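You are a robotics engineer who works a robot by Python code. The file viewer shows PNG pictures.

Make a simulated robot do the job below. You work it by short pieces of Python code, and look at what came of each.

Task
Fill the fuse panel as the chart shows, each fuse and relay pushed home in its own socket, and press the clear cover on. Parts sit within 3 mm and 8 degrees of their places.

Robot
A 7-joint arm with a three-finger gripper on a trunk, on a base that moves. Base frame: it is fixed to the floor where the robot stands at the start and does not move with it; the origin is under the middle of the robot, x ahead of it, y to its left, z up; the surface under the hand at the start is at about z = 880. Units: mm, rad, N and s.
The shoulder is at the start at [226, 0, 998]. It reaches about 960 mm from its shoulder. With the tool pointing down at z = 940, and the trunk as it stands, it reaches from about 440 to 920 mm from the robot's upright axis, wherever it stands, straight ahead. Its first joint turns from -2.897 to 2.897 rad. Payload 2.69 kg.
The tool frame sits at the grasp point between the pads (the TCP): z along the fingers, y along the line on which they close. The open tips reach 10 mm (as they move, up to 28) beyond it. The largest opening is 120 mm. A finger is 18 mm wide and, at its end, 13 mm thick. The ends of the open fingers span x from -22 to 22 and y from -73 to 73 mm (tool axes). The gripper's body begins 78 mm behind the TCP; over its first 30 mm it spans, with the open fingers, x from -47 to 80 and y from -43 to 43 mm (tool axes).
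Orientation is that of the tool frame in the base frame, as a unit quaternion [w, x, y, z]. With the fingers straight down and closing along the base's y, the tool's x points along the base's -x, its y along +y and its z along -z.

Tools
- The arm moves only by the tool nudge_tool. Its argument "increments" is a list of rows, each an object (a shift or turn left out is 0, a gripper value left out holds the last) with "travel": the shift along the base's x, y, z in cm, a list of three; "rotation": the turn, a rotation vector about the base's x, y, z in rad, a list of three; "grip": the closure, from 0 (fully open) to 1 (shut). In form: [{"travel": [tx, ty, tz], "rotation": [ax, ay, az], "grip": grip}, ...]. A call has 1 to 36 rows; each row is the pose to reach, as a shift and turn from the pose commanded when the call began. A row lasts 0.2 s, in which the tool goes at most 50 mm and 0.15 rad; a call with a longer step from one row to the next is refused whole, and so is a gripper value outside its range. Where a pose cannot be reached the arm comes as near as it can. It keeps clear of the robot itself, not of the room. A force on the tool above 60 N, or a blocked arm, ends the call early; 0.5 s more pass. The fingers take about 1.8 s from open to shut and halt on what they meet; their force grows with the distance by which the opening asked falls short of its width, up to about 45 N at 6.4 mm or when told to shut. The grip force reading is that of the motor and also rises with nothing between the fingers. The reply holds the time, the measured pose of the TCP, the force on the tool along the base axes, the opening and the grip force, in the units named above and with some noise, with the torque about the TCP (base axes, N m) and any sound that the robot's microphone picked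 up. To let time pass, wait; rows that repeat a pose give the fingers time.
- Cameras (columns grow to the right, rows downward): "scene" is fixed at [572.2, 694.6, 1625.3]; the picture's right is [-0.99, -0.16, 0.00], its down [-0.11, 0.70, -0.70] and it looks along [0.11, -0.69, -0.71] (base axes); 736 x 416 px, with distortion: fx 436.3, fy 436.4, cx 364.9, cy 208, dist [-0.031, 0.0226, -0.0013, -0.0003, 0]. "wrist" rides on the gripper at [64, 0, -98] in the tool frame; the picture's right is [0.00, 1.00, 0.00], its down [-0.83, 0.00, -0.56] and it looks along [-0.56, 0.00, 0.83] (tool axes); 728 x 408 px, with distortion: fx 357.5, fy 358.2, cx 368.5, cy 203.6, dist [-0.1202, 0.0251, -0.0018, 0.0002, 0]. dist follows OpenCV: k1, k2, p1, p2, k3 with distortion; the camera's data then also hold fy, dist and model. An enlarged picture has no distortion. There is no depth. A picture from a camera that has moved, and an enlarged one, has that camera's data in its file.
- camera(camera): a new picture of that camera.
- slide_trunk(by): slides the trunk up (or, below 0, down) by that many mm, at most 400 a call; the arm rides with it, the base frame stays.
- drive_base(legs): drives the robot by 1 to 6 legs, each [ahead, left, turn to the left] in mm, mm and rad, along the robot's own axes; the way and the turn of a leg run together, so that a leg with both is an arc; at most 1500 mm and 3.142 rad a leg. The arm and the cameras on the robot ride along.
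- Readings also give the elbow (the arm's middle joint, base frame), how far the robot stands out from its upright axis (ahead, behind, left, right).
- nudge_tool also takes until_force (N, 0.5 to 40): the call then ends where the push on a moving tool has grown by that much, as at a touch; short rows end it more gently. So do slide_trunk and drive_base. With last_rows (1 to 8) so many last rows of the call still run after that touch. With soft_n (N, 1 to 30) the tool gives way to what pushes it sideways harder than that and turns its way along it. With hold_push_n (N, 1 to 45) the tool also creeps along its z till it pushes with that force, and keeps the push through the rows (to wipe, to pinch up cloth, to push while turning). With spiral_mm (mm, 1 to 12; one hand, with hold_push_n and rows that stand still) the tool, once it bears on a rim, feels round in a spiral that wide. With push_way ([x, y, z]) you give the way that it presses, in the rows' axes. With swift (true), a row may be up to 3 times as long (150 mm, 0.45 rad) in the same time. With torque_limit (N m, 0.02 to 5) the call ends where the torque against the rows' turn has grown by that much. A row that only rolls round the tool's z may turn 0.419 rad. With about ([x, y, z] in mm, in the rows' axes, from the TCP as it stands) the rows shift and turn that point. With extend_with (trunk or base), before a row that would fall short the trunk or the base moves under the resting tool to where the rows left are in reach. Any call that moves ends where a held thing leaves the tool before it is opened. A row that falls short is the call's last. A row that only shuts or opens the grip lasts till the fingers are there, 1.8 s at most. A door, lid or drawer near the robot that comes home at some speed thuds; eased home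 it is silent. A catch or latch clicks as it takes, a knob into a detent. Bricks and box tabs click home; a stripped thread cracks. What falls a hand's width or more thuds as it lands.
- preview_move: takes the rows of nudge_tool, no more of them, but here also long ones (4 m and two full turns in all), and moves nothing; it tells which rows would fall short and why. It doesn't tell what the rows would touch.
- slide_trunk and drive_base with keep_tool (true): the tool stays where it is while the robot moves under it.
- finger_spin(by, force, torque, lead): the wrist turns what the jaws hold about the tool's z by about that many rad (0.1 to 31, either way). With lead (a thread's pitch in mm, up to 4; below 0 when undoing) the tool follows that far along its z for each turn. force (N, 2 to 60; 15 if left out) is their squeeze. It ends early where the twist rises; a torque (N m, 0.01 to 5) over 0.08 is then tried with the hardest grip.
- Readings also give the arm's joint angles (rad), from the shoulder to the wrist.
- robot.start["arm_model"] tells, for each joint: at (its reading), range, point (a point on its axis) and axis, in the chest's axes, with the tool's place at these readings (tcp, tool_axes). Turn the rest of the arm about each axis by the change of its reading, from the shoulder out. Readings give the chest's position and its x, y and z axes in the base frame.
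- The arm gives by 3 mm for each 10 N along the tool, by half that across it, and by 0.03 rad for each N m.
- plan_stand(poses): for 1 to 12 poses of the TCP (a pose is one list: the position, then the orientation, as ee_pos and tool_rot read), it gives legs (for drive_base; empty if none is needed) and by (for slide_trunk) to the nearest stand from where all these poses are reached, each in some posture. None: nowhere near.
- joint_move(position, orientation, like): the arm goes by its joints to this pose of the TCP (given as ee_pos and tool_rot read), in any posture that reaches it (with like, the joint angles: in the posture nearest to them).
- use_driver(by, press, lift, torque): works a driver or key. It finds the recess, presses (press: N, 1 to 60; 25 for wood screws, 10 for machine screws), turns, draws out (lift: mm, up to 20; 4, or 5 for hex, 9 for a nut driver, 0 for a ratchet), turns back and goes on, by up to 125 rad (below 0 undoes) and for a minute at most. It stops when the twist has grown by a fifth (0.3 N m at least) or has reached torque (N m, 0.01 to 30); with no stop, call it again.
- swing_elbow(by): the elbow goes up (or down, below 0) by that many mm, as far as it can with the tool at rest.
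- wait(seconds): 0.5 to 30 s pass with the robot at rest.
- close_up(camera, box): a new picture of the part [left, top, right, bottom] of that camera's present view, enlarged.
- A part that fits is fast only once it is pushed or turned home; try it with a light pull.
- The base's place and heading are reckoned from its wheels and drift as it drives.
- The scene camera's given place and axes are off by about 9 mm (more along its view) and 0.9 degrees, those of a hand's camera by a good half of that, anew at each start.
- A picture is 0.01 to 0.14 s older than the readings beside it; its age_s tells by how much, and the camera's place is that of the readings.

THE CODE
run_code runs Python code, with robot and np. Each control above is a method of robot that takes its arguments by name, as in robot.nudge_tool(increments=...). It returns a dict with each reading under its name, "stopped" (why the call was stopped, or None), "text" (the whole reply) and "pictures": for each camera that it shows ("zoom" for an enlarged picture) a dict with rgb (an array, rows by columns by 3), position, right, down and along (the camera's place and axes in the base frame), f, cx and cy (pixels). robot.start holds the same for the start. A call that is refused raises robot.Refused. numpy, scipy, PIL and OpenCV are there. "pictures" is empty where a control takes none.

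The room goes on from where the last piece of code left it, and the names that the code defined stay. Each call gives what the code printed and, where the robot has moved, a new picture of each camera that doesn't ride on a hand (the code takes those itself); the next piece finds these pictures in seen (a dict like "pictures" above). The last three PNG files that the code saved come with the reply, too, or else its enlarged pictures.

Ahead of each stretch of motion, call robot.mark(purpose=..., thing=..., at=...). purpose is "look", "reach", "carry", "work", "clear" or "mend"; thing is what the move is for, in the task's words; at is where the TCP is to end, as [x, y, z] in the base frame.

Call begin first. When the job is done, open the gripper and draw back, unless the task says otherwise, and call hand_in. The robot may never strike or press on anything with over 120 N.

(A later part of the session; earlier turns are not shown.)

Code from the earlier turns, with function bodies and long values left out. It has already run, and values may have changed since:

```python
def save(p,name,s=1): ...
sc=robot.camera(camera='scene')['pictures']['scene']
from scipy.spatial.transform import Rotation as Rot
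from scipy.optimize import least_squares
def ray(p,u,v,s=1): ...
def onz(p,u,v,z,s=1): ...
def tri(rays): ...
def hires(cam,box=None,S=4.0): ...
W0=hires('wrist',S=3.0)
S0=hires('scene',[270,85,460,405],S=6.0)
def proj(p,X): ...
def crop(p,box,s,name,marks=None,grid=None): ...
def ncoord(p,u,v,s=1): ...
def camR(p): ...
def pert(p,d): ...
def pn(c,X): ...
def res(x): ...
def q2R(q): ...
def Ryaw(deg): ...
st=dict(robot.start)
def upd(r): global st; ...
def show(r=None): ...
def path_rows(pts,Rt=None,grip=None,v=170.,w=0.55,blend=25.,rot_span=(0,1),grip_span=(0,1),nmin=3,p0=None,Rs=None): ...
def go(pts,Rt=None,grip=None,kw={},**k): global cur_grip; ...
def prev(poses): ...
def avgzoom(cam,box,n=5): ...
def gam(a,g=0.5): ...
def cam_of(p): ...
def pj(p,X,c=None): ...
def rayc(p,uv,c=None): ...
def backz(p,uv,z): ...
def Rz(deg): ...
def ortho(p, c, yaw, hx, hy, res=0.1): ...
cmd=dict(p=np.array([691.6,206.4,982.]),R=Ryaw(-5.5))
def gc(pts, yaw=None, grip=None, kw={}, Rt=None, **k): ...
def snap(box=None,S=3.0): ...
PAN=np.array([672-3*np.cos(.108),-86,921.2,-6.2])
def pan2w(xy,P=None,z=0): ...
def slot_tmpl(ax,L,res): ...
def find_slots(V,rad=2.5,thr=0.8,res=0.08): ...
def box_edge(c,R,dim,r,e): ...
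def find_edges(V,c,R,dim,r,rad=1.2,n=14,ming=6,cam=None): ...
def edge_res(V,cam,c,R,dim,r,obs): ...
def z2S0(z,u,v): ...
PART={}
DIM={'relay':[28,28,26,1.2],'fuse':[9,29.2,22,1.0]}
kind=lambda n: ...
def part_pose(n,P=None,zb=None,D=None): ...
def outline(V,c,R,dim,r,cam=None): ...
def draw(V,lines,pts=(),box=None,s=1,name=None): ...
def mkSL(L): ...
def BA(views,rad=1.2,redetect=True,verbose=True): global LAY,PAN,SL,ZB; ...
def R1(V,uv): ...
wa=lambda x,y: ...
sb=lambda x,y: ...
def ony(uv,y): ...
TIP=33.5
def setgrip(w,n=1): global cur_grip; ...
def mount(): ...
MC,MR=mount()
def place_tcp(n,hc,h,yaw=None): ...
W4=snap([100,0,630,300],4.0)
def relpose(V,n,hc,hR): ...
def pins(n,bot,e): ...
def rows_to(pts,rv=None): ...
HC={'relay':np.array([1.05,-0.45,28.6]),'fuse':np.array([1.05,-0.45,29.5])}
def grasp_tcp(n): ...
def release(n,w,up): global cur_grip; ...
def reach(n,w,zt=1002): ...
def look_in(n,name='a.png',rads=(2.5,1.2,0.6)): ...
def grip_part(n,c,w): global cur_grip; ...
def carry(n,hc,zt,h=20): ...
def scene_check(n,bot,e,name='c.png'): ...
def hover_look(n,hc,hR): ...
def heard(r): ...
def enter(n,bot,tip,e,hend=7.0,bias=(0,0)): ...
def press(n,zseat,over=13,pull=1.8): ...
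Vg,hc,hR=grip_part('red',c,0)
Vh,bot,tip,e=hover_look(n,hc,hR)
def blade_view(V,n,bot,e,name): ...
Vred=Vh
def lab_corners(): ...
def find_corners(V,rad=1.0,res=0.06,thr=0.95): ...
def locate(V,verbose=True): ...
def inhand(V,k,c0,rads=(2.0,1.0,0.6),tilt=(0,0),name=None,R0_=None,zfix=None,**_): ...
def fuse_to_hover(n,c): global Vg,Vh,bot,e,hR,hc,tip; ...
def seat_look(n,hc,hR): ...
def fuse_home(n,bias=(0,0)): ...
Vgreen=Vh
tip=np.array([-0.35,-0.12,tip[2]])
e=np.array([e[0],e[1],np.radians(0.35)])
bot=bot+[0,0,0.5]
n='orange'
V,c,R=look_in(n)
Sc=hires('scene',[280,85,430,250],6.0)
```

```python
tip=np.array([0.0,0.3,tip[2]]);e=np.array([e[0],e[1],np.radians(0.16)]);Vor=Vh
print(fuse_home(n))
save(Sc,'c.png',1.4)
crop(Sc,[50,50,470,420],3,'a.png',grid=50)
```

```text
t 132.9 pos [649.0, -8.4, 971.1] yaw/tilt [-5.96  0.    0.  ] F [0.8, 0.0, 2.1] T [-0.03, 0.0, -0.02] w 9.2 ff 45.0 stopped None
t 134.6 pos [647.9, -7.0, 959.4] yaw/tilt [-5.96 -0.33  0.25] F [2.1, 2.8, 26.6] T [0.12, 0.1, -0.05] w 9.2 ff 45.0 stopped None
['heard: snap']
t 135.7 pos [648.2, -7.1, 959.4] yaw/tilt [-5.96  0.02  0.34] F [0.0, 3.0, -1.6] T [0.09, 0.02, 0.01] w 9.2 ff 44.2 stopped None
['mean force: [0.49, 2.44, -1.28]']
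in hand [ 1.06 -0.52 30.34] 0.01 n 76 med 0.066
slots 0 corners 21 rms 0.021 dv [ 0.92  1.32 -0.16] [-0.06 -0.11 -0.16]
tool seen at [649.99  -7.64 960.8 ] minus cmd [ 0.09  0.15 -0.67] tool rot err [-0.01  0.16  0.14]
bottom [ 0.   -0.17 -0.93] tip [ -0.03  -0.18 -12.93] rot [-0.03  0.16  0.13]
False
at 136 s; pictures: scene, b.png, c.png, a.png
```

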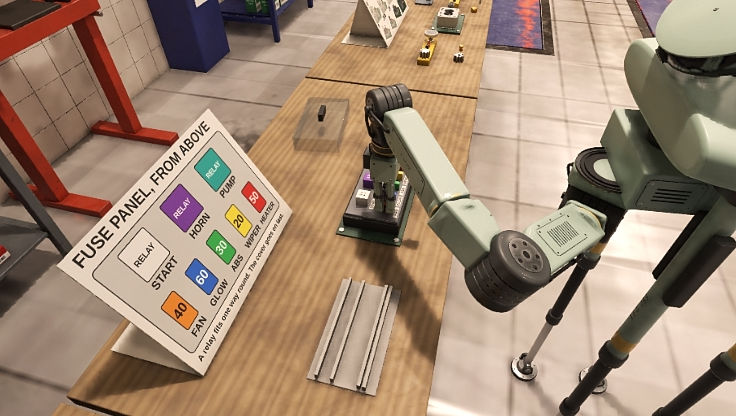

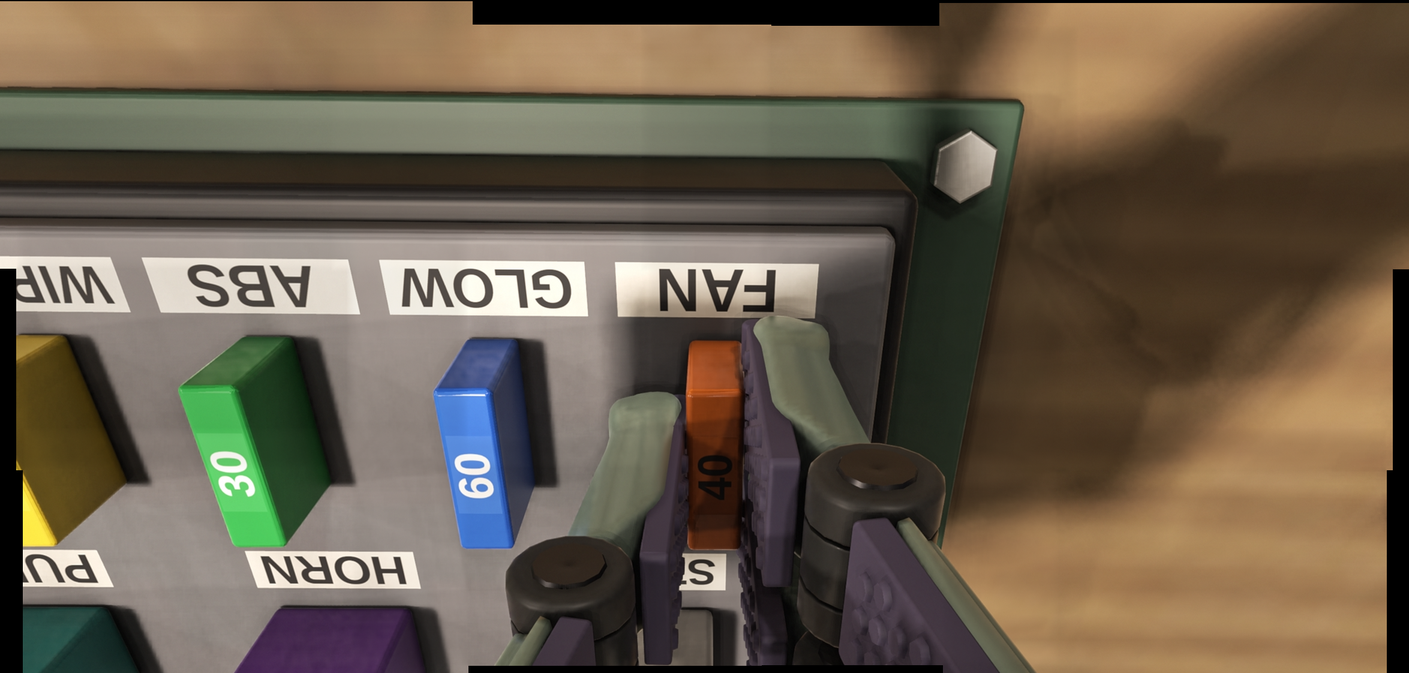

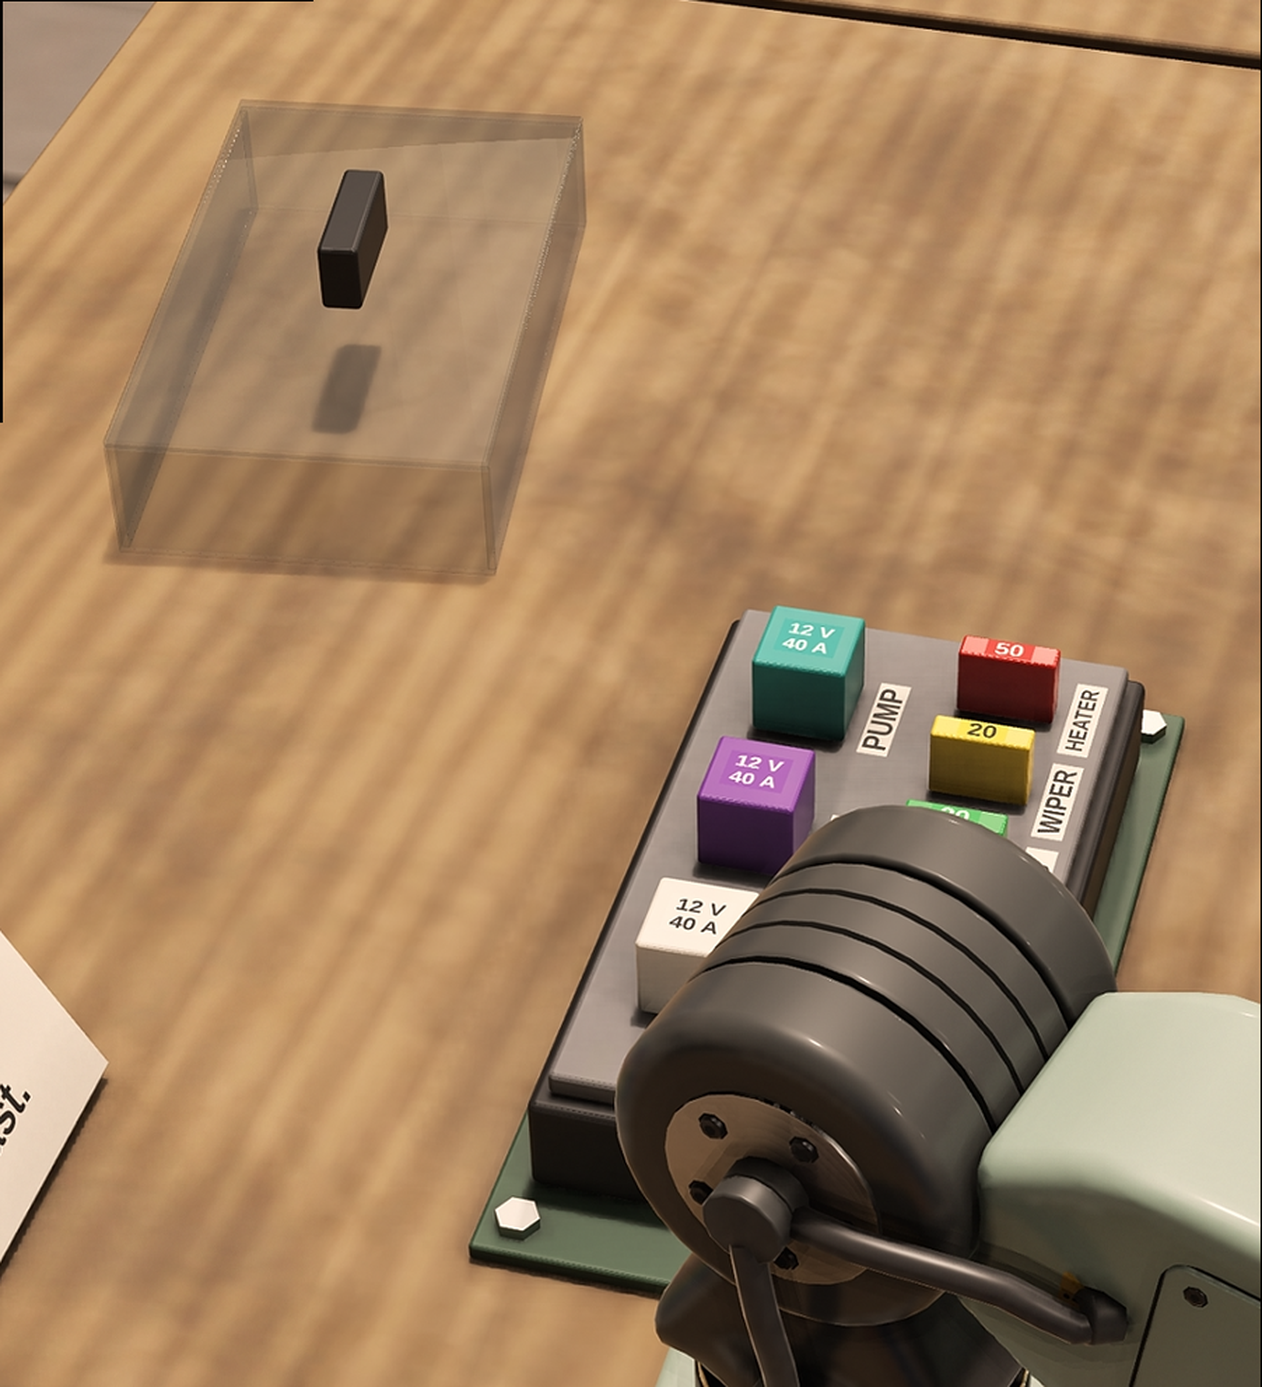

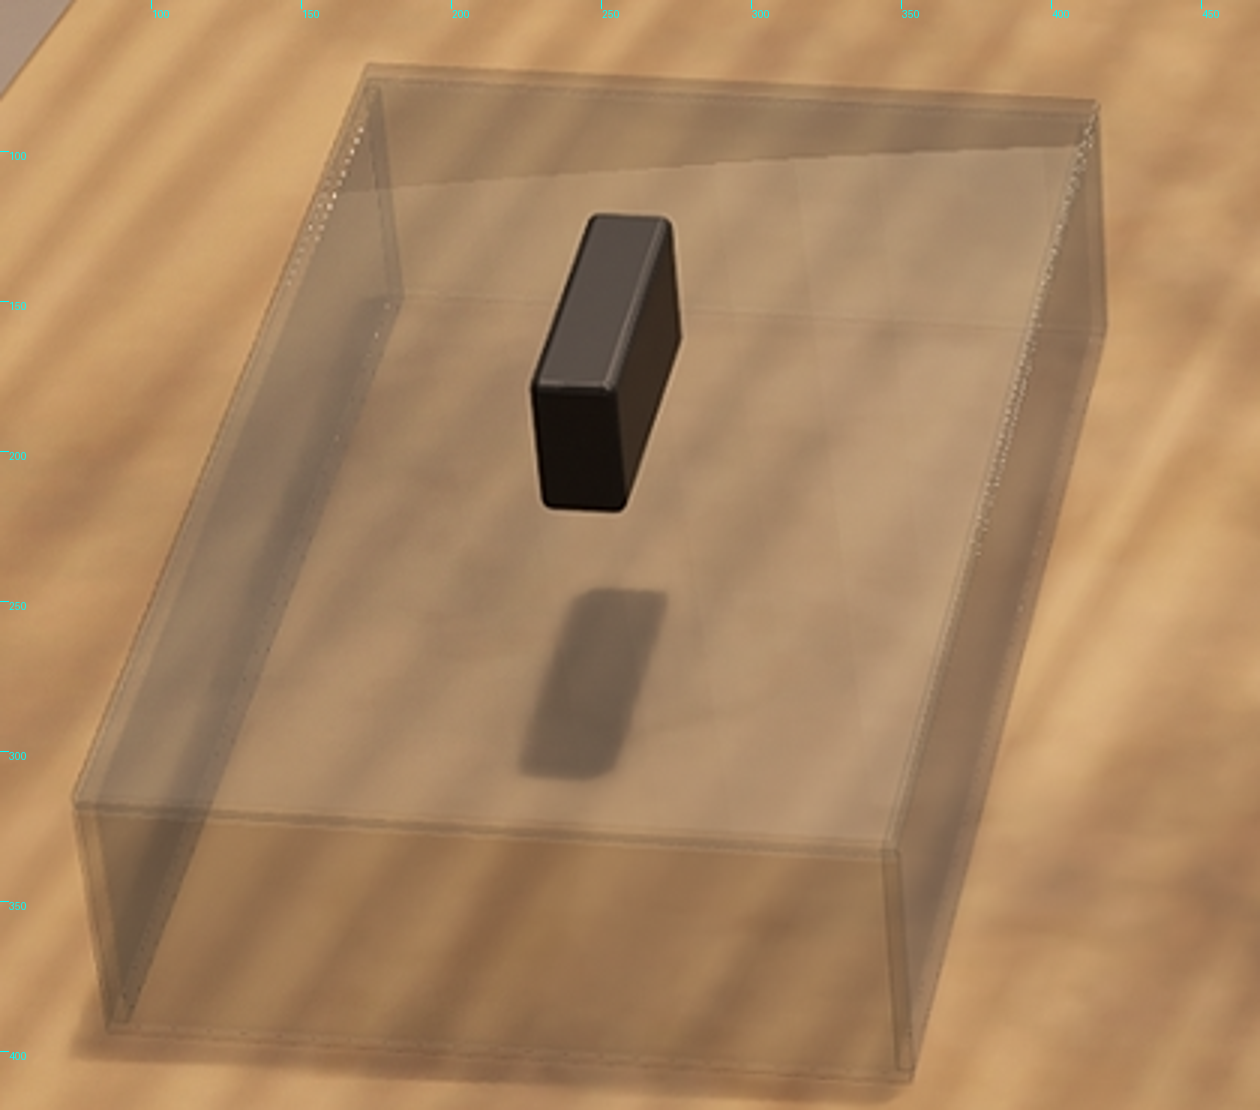

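```python
r=upd(robot.nudge_tool(increments=[dict(travel=[0,0,0.14])]*3));cmd['p']=cmd['p']+[0,0,1.4];show(r);print(heard(r))
seat_look(n,hc,hR)
# table height from the base plate's lower corners in the scene view and wrist views
s06=lambda x,y:(x/0.6,y/0.6)
def pbox(x,k):
    return pan2w(x[:2],z=x[2]-x[5]/2),Rz(PAN[3]),x[3:6],x[6]
BV=[S0,W0,W4,Vred,Vgreen,Vor]
def fitbox(x0,rads,keep=lambda V,e:True,fix=()):
    x=np.array(x0,float)
    for rad in rads:
        OB=[(V,[o for o in find_edges(V,*pbox(x,0),rad=rad,n=4,ming=4) if keep(V,o[0])]) for V in BV]
        sig=np.array([0.01 if i in fix else 3 for i in range(7)])
        f=lambda x:np.concatenate([edge_res(V,cam_of(V),*pbox(x,0),o)/0.15 for V,o in OB]+[(x-x0)/sig*3])
        x=least_squares(f,x,loss='cauchy').x
    print(x,[np.median(abs(edge_res(V,cam_of(V),*pbox(x,0),o))).round(2) for V,o in OB if o]);return x,OB
xg,OB=fitbox([0,0,-0.3,120,208,7,1.5],(1.5,1.0,0.6),keep=lambda V,e:not(e[0]<2 and e[2]==-1),fix=(2,5))
draw(Vgreen,outline(Vgreen,*pbox(xg,0)),[u for e_,u in OB[4][1]],s=0.62,name='a.png')
draw(S0,outline(S0,*pbox(xg,0)),[u for e_,u in OB[0][1]],box=[380,400,900,1000],s=2.2,name='c.png')
```

```text
t 136.4 pos [648.2, -7.1, 959.4] yaw/tilt [-5.96  0.02  0.34] F [-0.6, 2.9, -6.3] T [0.07, -0.03, -0.02] w 9.2 ff 44.9 stopped None
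['mean force: [-0.38, 2.64, -6.4]']
in hand [ 1.06 -0.52 30.34] -0.02 n 77 med 0.07
slots 0 corners 21 rms 0.021 dv [ 0.95  1.36 -0.15] [-0.04 -0.13 -0.16]
tool seen at [650.06  -7.64 960.81] minus cmd [ 0.17  0.15 -2.06] tool rot err [-0.02  0.25  0.13]
bottom [ 0.01 -0.17 -0.92] tip [ -0.04  -0.18 -12.92] rot [-0.04  0.25  0.15]
[  0.96   0.05  -0.3  119.78 209.87   7.     1.94] [np.float64(0.03), np.float64(0.04), np.float64(0.17), np.float64(0.04), np.float64(0.1), np.float64(0.03)]
at 136 s; pictures: scene, b.png, a.png, c.png
```

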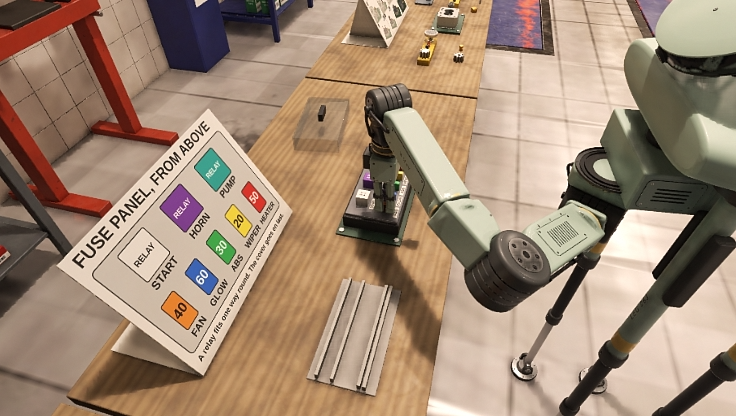

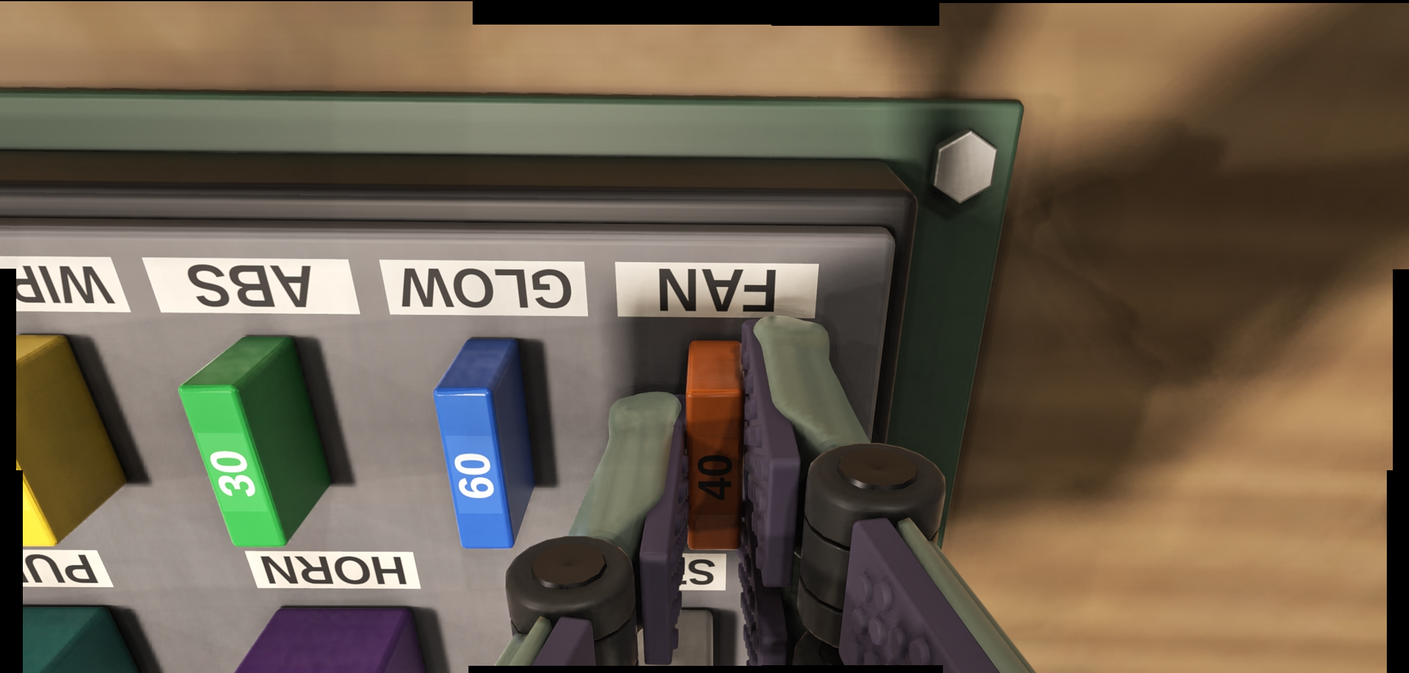

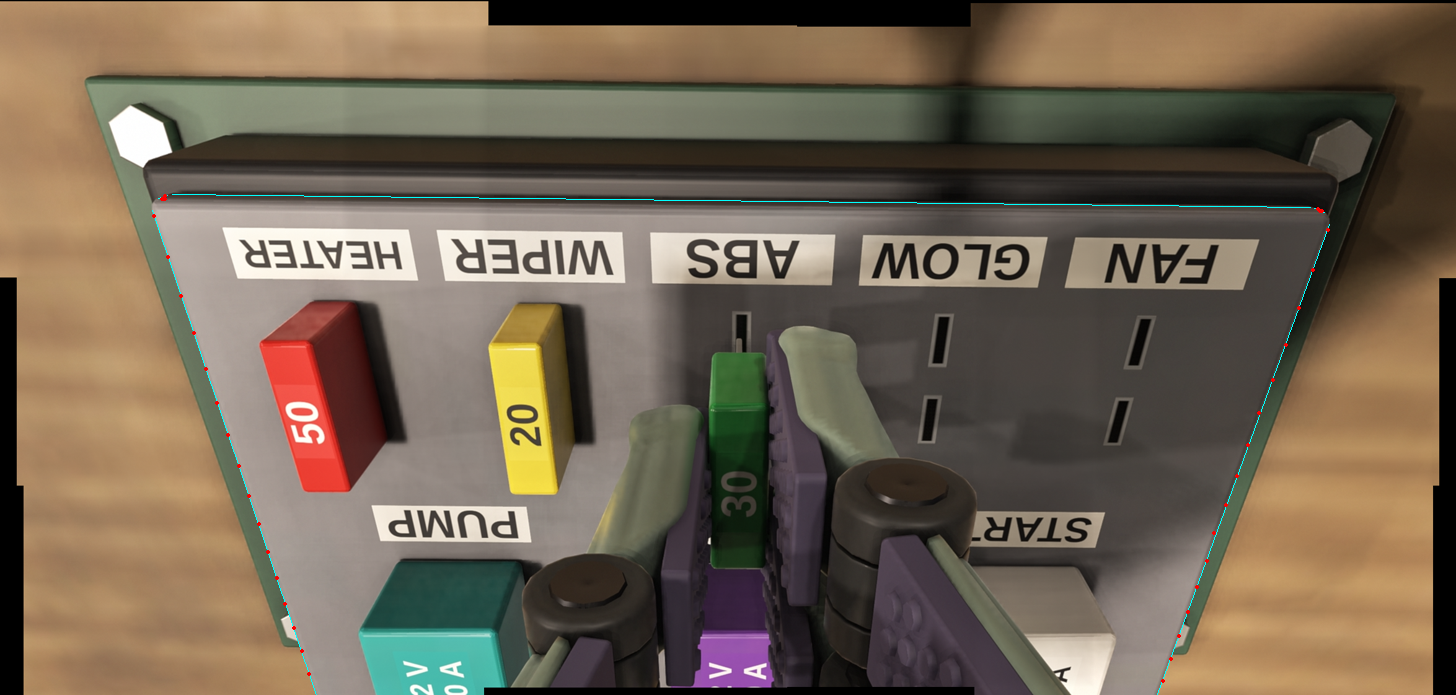

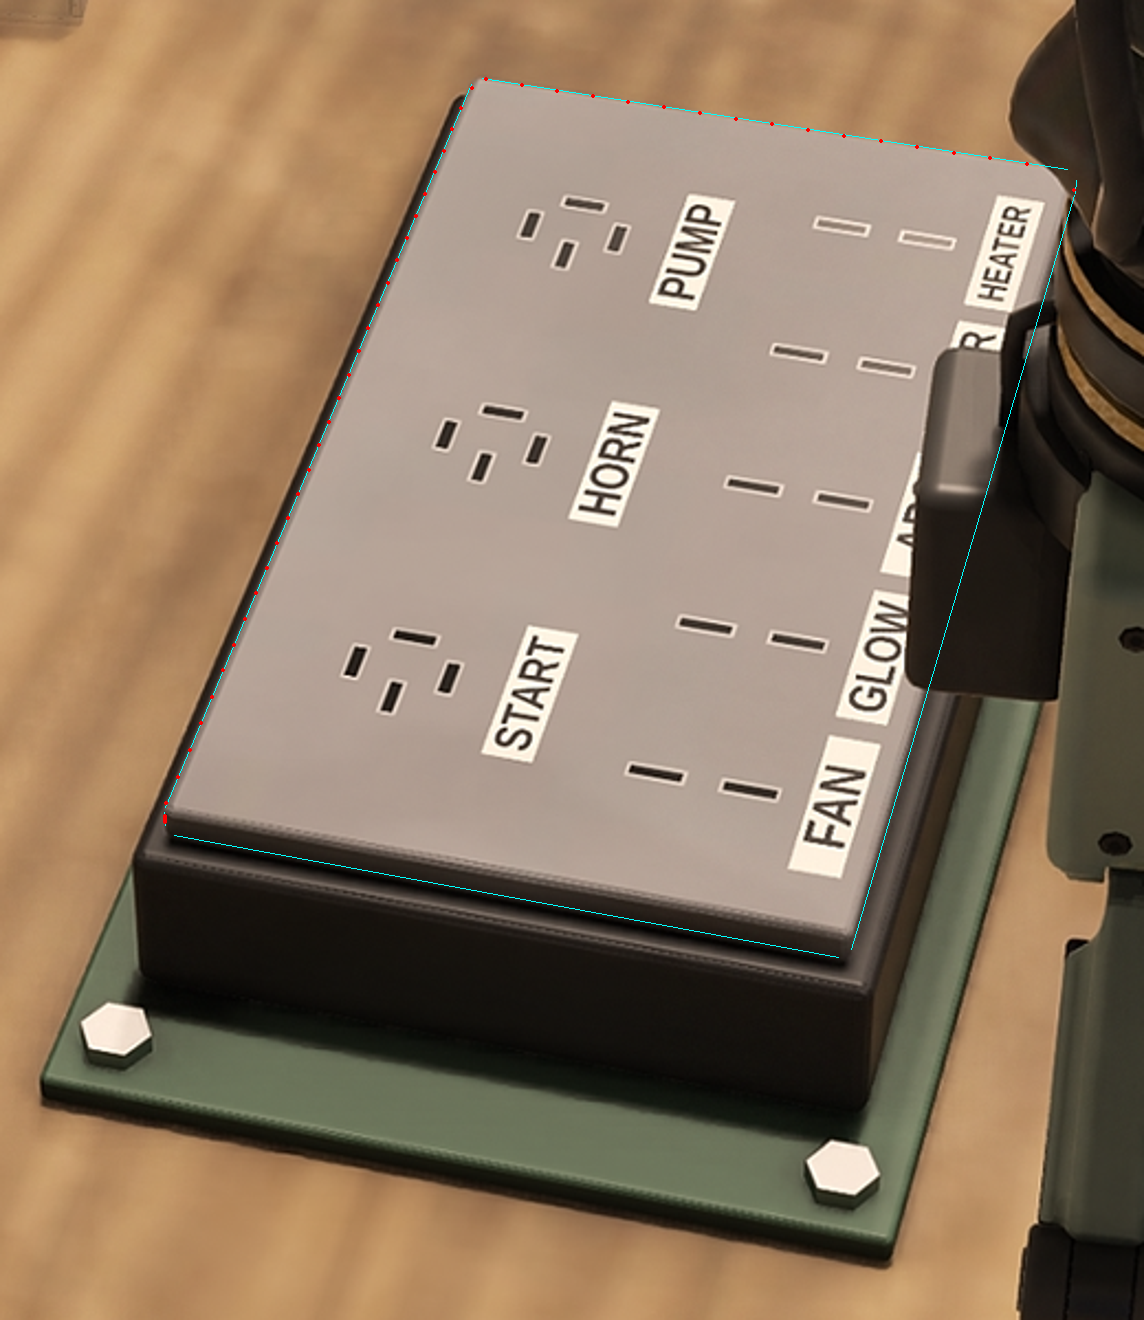

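```python
sx=lambda x,y:(380+x/2.2-.5,400+y/2.2-.5)
Xp,er=tri([R1(S0,sx(896,1243)),R1(Vgreen,(1396/.62,99/.62))]);print('plate top corner',Xp,er,Rz(-PAN[3])@(Xp-PAN[:3]))
o,d=R1(S0,sx(892,1261));t=((Xp-o)[:2]@d[:2])/(d[:2]@d[:2]);print('plate bottom',o+d*t)
Xs,er=tri([R1(S0,sx(872,992)),R1(Vgreen,(1339/.62,181/.62))]);print('ledge corner',Xs,er,Rz(-PAN[3])@(Xs-PAN[:3]))
cs=lambda x,y:(50+x/3-.5,50+y/3-.5)
CP=[((1,-1,1),cs(367,64)),((-1,-1,1),cs(1099,100)),((-1,1,1),cs(899,848)),((1,1,1),cs(73,797)),((1,1,0),cs(109,1032)),((-1,1,0),cs(913,1082)),((-1,-1,0),cs(1107,328))]
for zt in (874,875,876):
    def f(x): return np.concatenate([pj(Sc,Rz(x[2])@np.array([s[0]*x[3]/2,s[1]*x[4]/2,s[2]*x[5]])+[x[0],x[1],zt])[0]-u for s,u in CP])
    s=least_squares(f,[830,-400,0,126,216,45]);print(zt,s.x,np.abs(s.fun).max())
    if zt==875: COV=s.x.copy()
ZT=875
def hbox(x): return np.array([x[0],x[1],ZT+COV[5]+x[5]/2-1]),Rz(x[2]),[x[3],x[4],x[5]+2],2.0
x=np.array([COV[0],COV[1],COV[2],14,50,26.])
for rad in(4,2.5,1.5,1.0):
    ob=find_edges(Sc,*hbox(x),rad=rad)
    x=least_squares(lambda x:np.r_[edge_res(Sc,cam_of(Sc),*hbox(x),ob)/0.3,(x[2]-COV[2])/0.3,(x[:2]-COV[:2])/1.0],x,loss='soft_l1').x
print('handle',x);HAN=x
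draw(Sc,outline(Sc,*hbox(x)),[u for e_,u in ob],box=[170,90,330,250],s=6,name='a.png')
```

```text
plate top corner [608.44  55.14 879.32] [np.float64(0.8006594814923397), np.float64(0.8006594814925452)] [-73.8  134.4  -40.78]
plate bottom [608.12  55.13 874.43]
ledge corner [616.16  28.37 911.11] [np.float64(0.4295152347901694), np.float64(0.4295152347901532)] [-63.29 108.6   -8.98]
874 [ 878.11 -366.09    2.35  126.93  216.45   44.27] 0.597180760809124
875 [ 877.7  -364.66    2.35  126.75  216.16   44.21] 0.5971807502396587
876 [ 877.3  -363.23    2.35  126.58  215.86   44.15] 0.5971807292767153
handle [ 878.98 -368.49    2.24   13.88   51.72   22.22]
at 136 s; pictures: a.png
```

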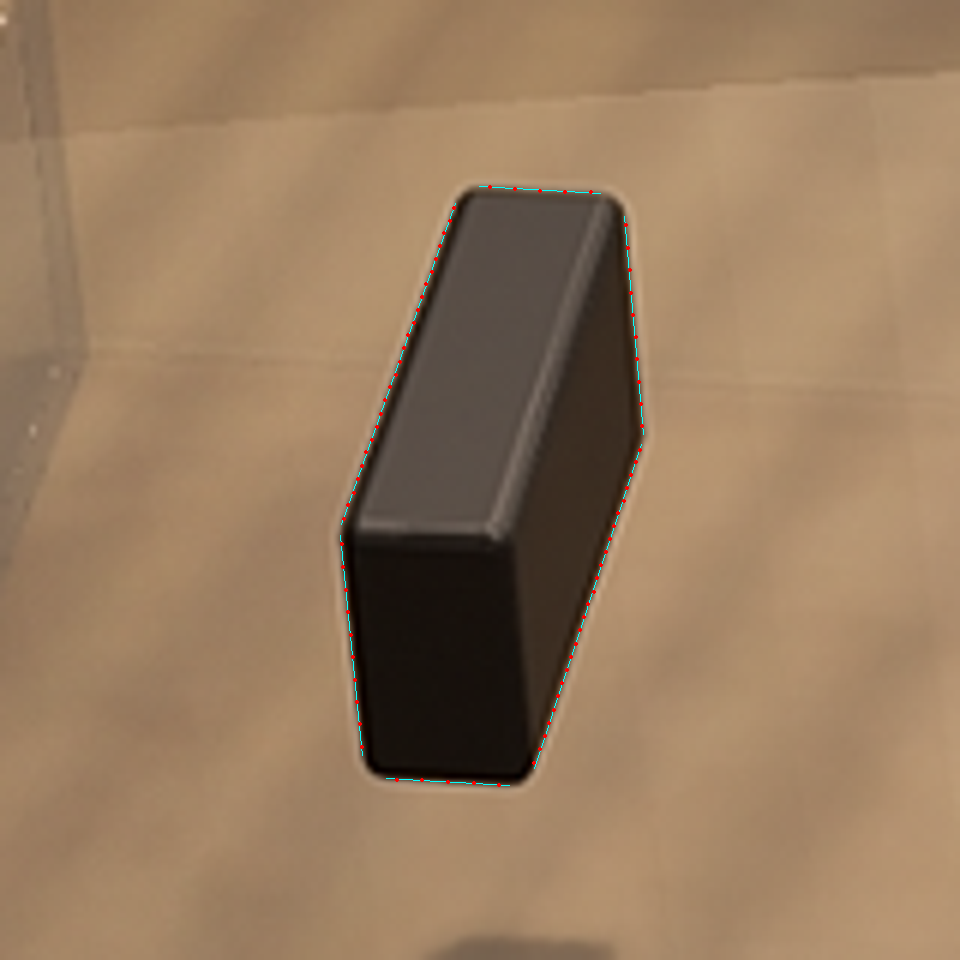

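```python
def quat(R): x,y,z,w=R.as_quat();return [w,x,y,z]
zg=943-19+TIP
pc_=pan2w((1.0,0.05));print(zg,pc_)
zp=zg+(911.5-875)
poses=[([878,-365,zg],92.35),([878,-365,zg+95],92.35),([pc_[0],pc_[1],zg+95],83.92),([pc_[0],pc_[1],zp-15],83.92)]
prev([((648,-7,1000),-6),((878,-365,1000),92.35)]+poses)
r=robot.plan_stand(poses=[list(p)+quat(Ryaw(y)) for p,y in poses]);print(r['text'])
r=robot.plan_stand(poses=[list(p)+quat(Ryaw(y)) for p,y in poses+[([915,-385,zg+95],92.35)]]);print(r['text'])
print(st['text'])
# table's near edge
for uv in[(430,400),(445,290),(455,215),(478,100)]:
    sc_=dict(sc,cam='scene');o,d=ray(sc,*uv);dl=camR(sc).T@d;c_,R_=cam_of(sc_);d=R_@dl;print(c_+d*(875-c_[2])/d[2])
```

```text
957.5 [668.59 -86.38 920.09]
would fall short: row 2, 3, 4, 5 (row 2: the arm is stretched; short by 75.0 mm and 0.297 rad; another posture of the arm reaches the last pose; with extend_with the robot looks for a place from which the rows are in reach)
legs: [[225.0, -150.0, 0.0]]
by: 0.0
legs: [[225.0, -225.0, 0.0]]
by: 0.0
time: 136.4
ee_pos: [648.2, -7.1, 959.4]
tool_rot: [0.0, 0.052, 0.999, 0.003]
ft_force: [-0.6, 2.9, -6.3]
mean force: [-0.38, 2.64, -6.4]
wrist_torque: [0.07, -0.03, -0.02]
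grip_width: 9.2
finger_force: 44.9
joint angles: [-0.998, 1.834, 1.216, 1.932, 1.192, 1.799, 2.222]
elbow: [441.0, 271.9, 1105.3]
joints allow a turn about the tool's z of: [0.698, -5.236]
trunk travel left (down, up): [-576.0, 37.0]
robot x, y, heading: [-0.2, -0.1, 0.003]
stands out: [700.0, 306.0, 338.0, 306.0]
chest position: [126.8, -0.5, 998.3]
chest axes: [[1.0, 0.0, -0.0004], [0.0, 1.0, -0.0002], [0.0004, 0.0002, 1.0]]
[525.23 383.62 875.  ]
[506.67 156.96 875.  ]
[488.89 -61.74 875.  ]
[ 419.98 -598.97  875.  ]
at 136 s; pictures: scene
```

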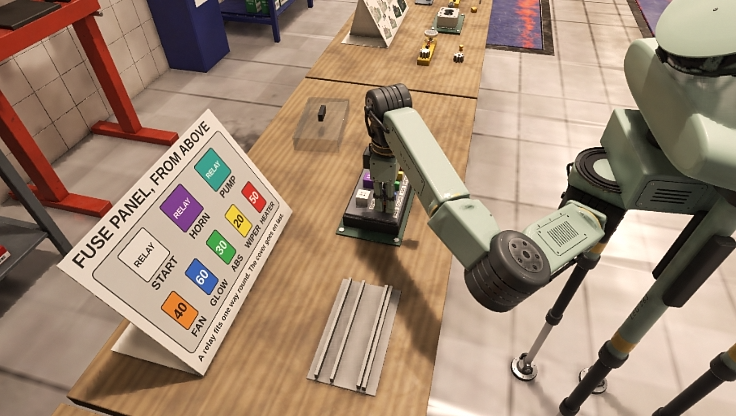

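```python
for b in[(0,-250),(0,-330),(60,-200),(60,-280),(100,-150),(100,-220),(100,-300),(130,-200)]:
    B=np.array([b[0],b[1],0]);print(b,end=' ')
    prev([((648,-7,1005),-6)]+[(np.array(p)-B,y) for p,y in [((878,-365,1000),92.35)]+poses[:1]+[((893,-372,zg+100),92.35)]+poses[2:]+[((pc_[0],pc_[1],1060),83.92)]])
z=robot.close_up(camera='scene',box=[400,180,736,416])['pictures']['zoom'];save(z,'a.png',1.8)
```

```text
(0, -250) would fall short: row 4 (row 4: the arm is stretched; short by 31.0 mm and 0.0 rad; another posture of the arm reaches the last pose; with extend_with the robot looks for a place from which the rows are in reach)
(0, -330) would fall short: row 4 (row 4: the arm is stretched; short by 13.0 mm and 0.0 rad; another posture of the arm reaches the last pose; with extend_with the robot looks for a place from which the rows are in reach)
(60, -200) every row is in reach
(60, -280) every row is in reach
(100, -150) every row is in reach
(100, -220) every row is in reach
(100, -300) every row is in reach
(130, -200) every row is in reach
at 136 s; pictures: scene, a.png
```

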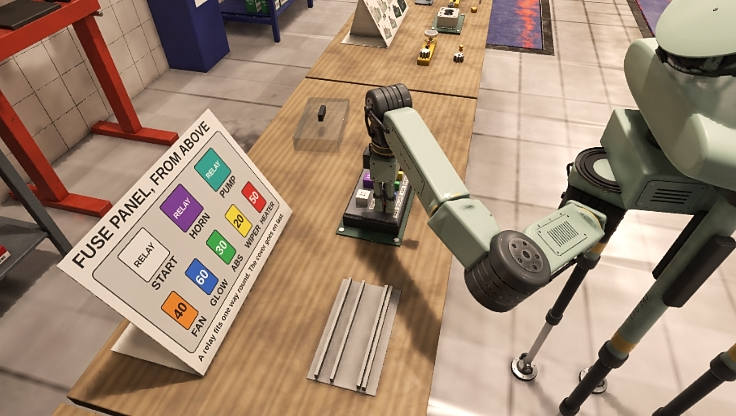

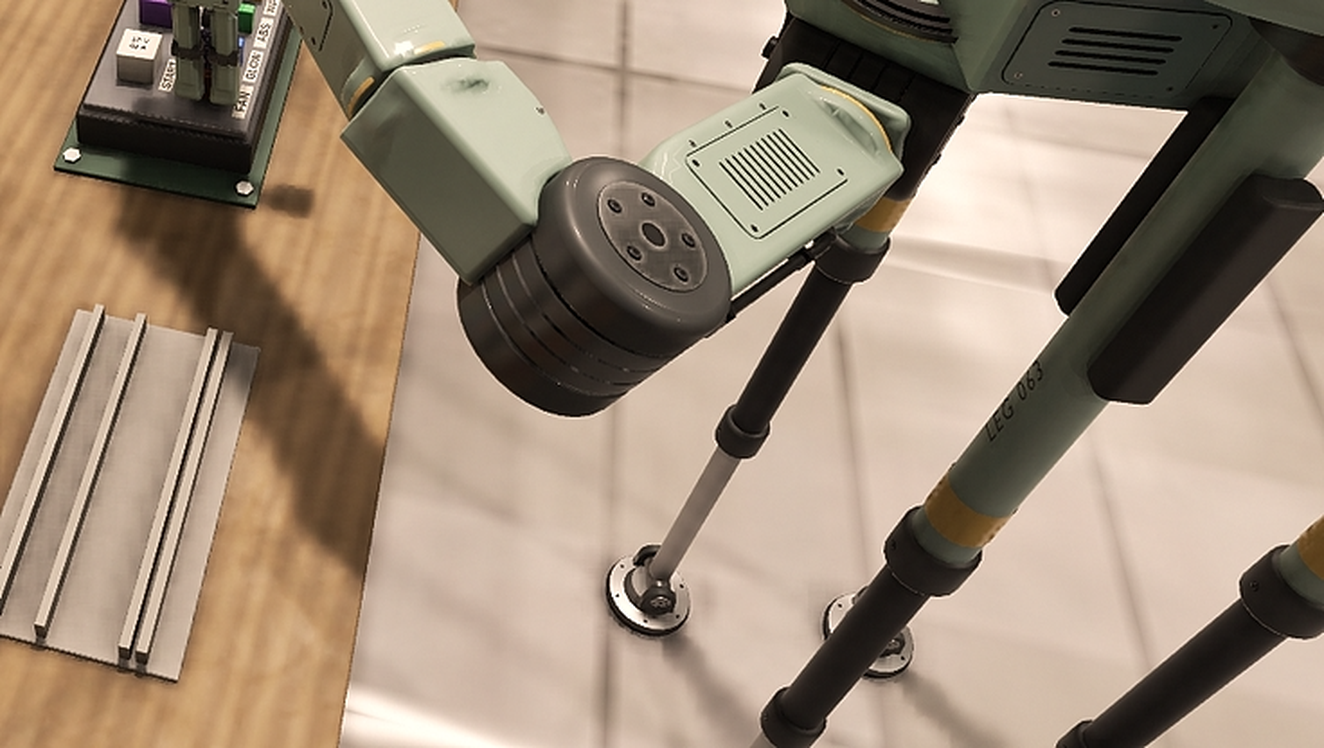

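```python
release('orange',22,45)
robot.mark(purpose='reach',thing='clear cover',at=[878,-365,957.5])
b0=np.array(st['robot x, y, heading'])
r=upd(robot.drive_base(legs=[[80,-220,0]]));show(r);print(r['text'])
b1=np.array(r['robot x, y, heading']);dth=np.degrees(b1[2]-b0[2])
cmd['p']=Rz(dth)@(cmd['p']-np.r_[b0[:2],0])+np.r_[b1[:2],0];cmd['R']=Rot.from_euler('z',dth,degrees=True)*cmd['R'];print(cmd['p'])
assert not r['stopped'] and np.linalg.norm(cmd['p']-r['ee_pos'])<6
prev([((878,-365,992),92.35),((878,-365,955),92.35),((878,-365,1055),92.35),((668,-86,1055),83.9),((668,-86,975),83.9)])
gc([[877.7,-364.7,992]],92.35,1-40/120,v=200,w=0.8)
Vc0=snap(None,3.0);save(Vc0,'a.png',0.6)
Sc1=hires('scene',[280,85,430,250],6.0);save(Sc1,'b.png',1.3)
```

```text
t 138.3 pos [649.5, -8.7, 1009.2] yaw/tilt [-6.07  0.02  0.34] F [1.0, 0.7, -1.0] T [0.04, -0.01, 0.01] w 21.8 ff 0.0 stopped None
t 140.5 pos [727.4, -226.8, 1010.0] yaw/tilt [-5.96 -0.01 -0.11] F [0.3, -1.0, 0.2] T [0.05, -0.02, 0.03] w 21.8 ff 0.2 stopped None
time: 140.5
ee_pos: [727.4, -226.8, 1010.0]
tool_rot: [0.0, 0.052, 0.999, -0.001]
ft_force: [0.3, -1.0, 0.2]
wrist_torque: [0.05, -0.02, 0.03]
grip_width: 21.8
finger_force: 0.2
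joint angles: [-0.981, 1.89, 1.145, 1.848, 1.126, 1.864, 2.243]
elbow: [517.4, 47.1, 1128.3]
trunk travel left (down, up): [-575.0, 38.0]
robot x, y, heading: [76.2, -217.1, 0.0]
stands out: [700.0, 306.0, 327.0, 306.0]
chest position: [204.1, -219.5, 998.2]
chest axes: [[1.0, 0.0003, -0.0003], [-0.0003, 1.0, 0.0012], [0.0003, -0.0012, 1.0]]
[ 726.27 -226.74 1007.87]
every row is in reach
t 144.7 pos [877.7, -363.0, 993.2] yaw/tilt [92.59  0.09 -0.24] F [0.6, -0.6, -0.8] T [-0.04, 0.03, -0.02] w 39.3 ff 0.1 stopped None
at 145 s; pictures: scene, a.png, b.png
```

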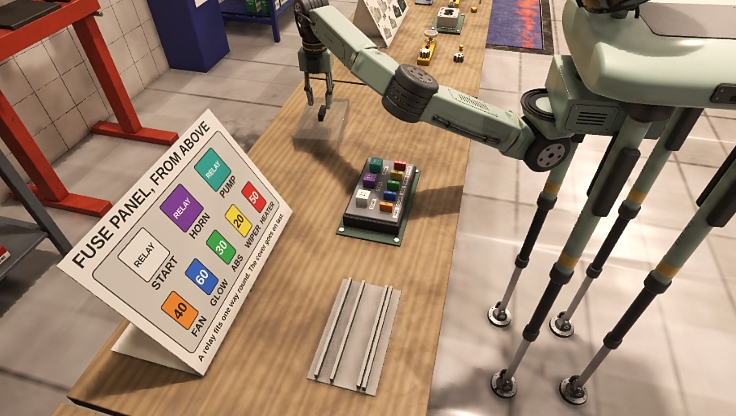

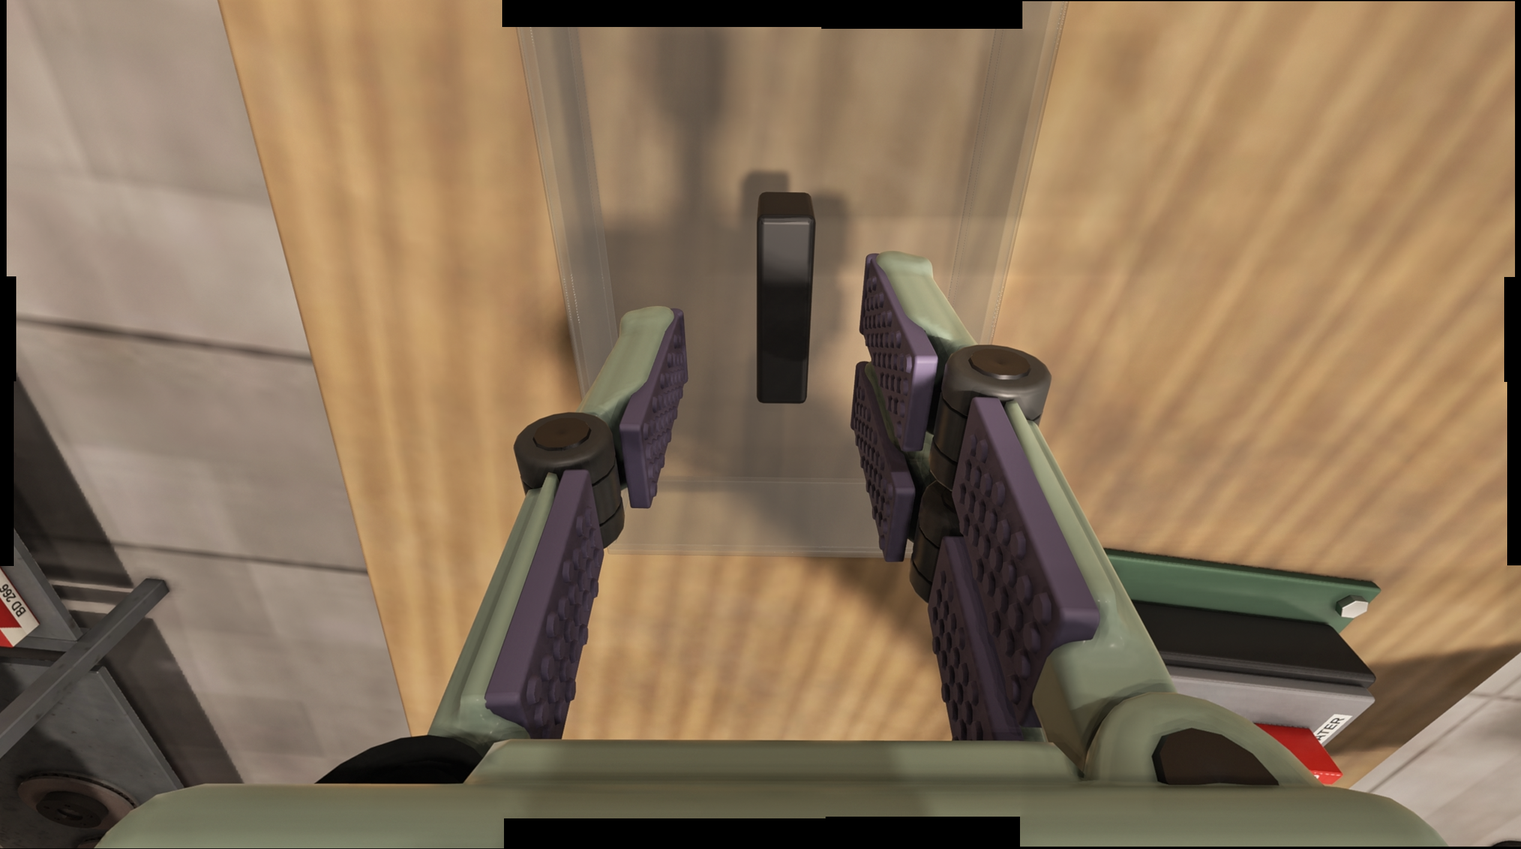

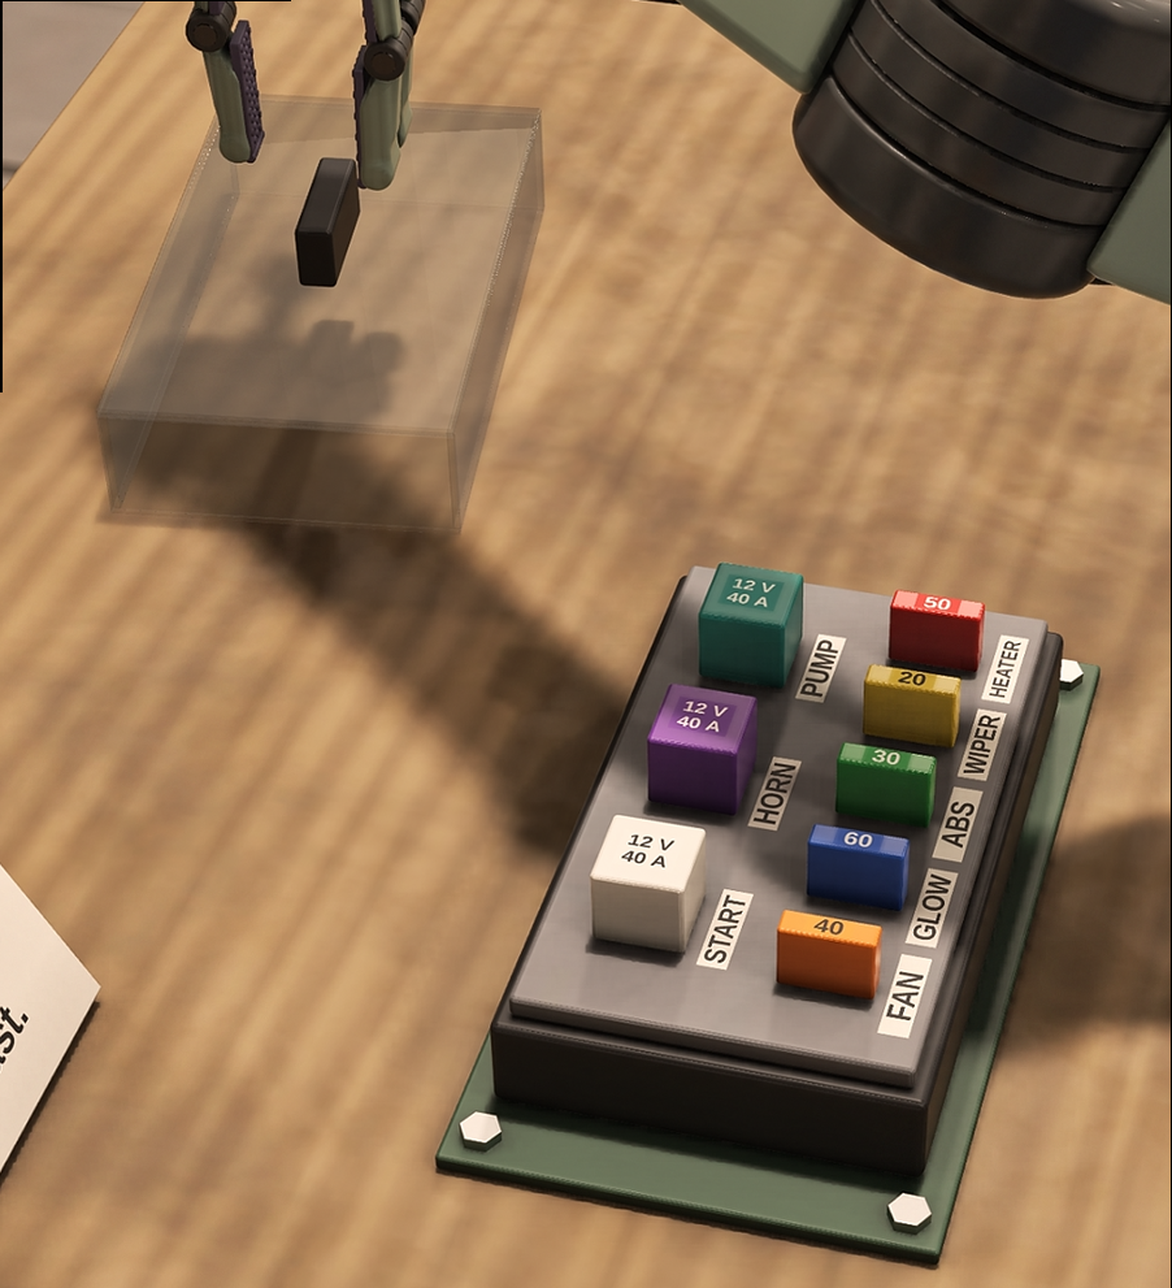

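```python
DIM['handle']=np.array([14,52,24,2.0])
c0=np.array([1.5,3,992-931.0])
c,R=inhand(Vc0,'handle',c0,rads=(5,3,1.5,0.7),name='a.png')
def cover_lines(c,R,V,cam,dims=(126.6,216,44)):
    a,b,h=dims;L=[]
    for z,ins in((-12,0),(-12-h,0),(-12-h,2.5)):
        Q=np.array([[sx*(a/2-ins),sy*(b/2-ins),z] for sx,sy in((1,1),(1,-1),(-1,-1),(-1,1),(1,1))])@R.T+c
        for i in range(4):
            P=np.linspace(Q[i],Q[i+1],30);P=P[((P-cam[0])@cam[1])[:,2]>30]
            if len(P)>1:L.append(pj(V,P,cam))
    return L
draw(Vc0,cover_lines(c,R,Vc0,(MC,MR)),box=[800,0,1850,1000],s=1.3,name='b.png')
crop(Vc0,[800,0,1850,1000],1.3,'c.png')
```

```text
in hand [-1.4   2.89 63.76] 0.33 n 116 med 0.022
at 145 s; pictures: a.png, b.png, c.png
```

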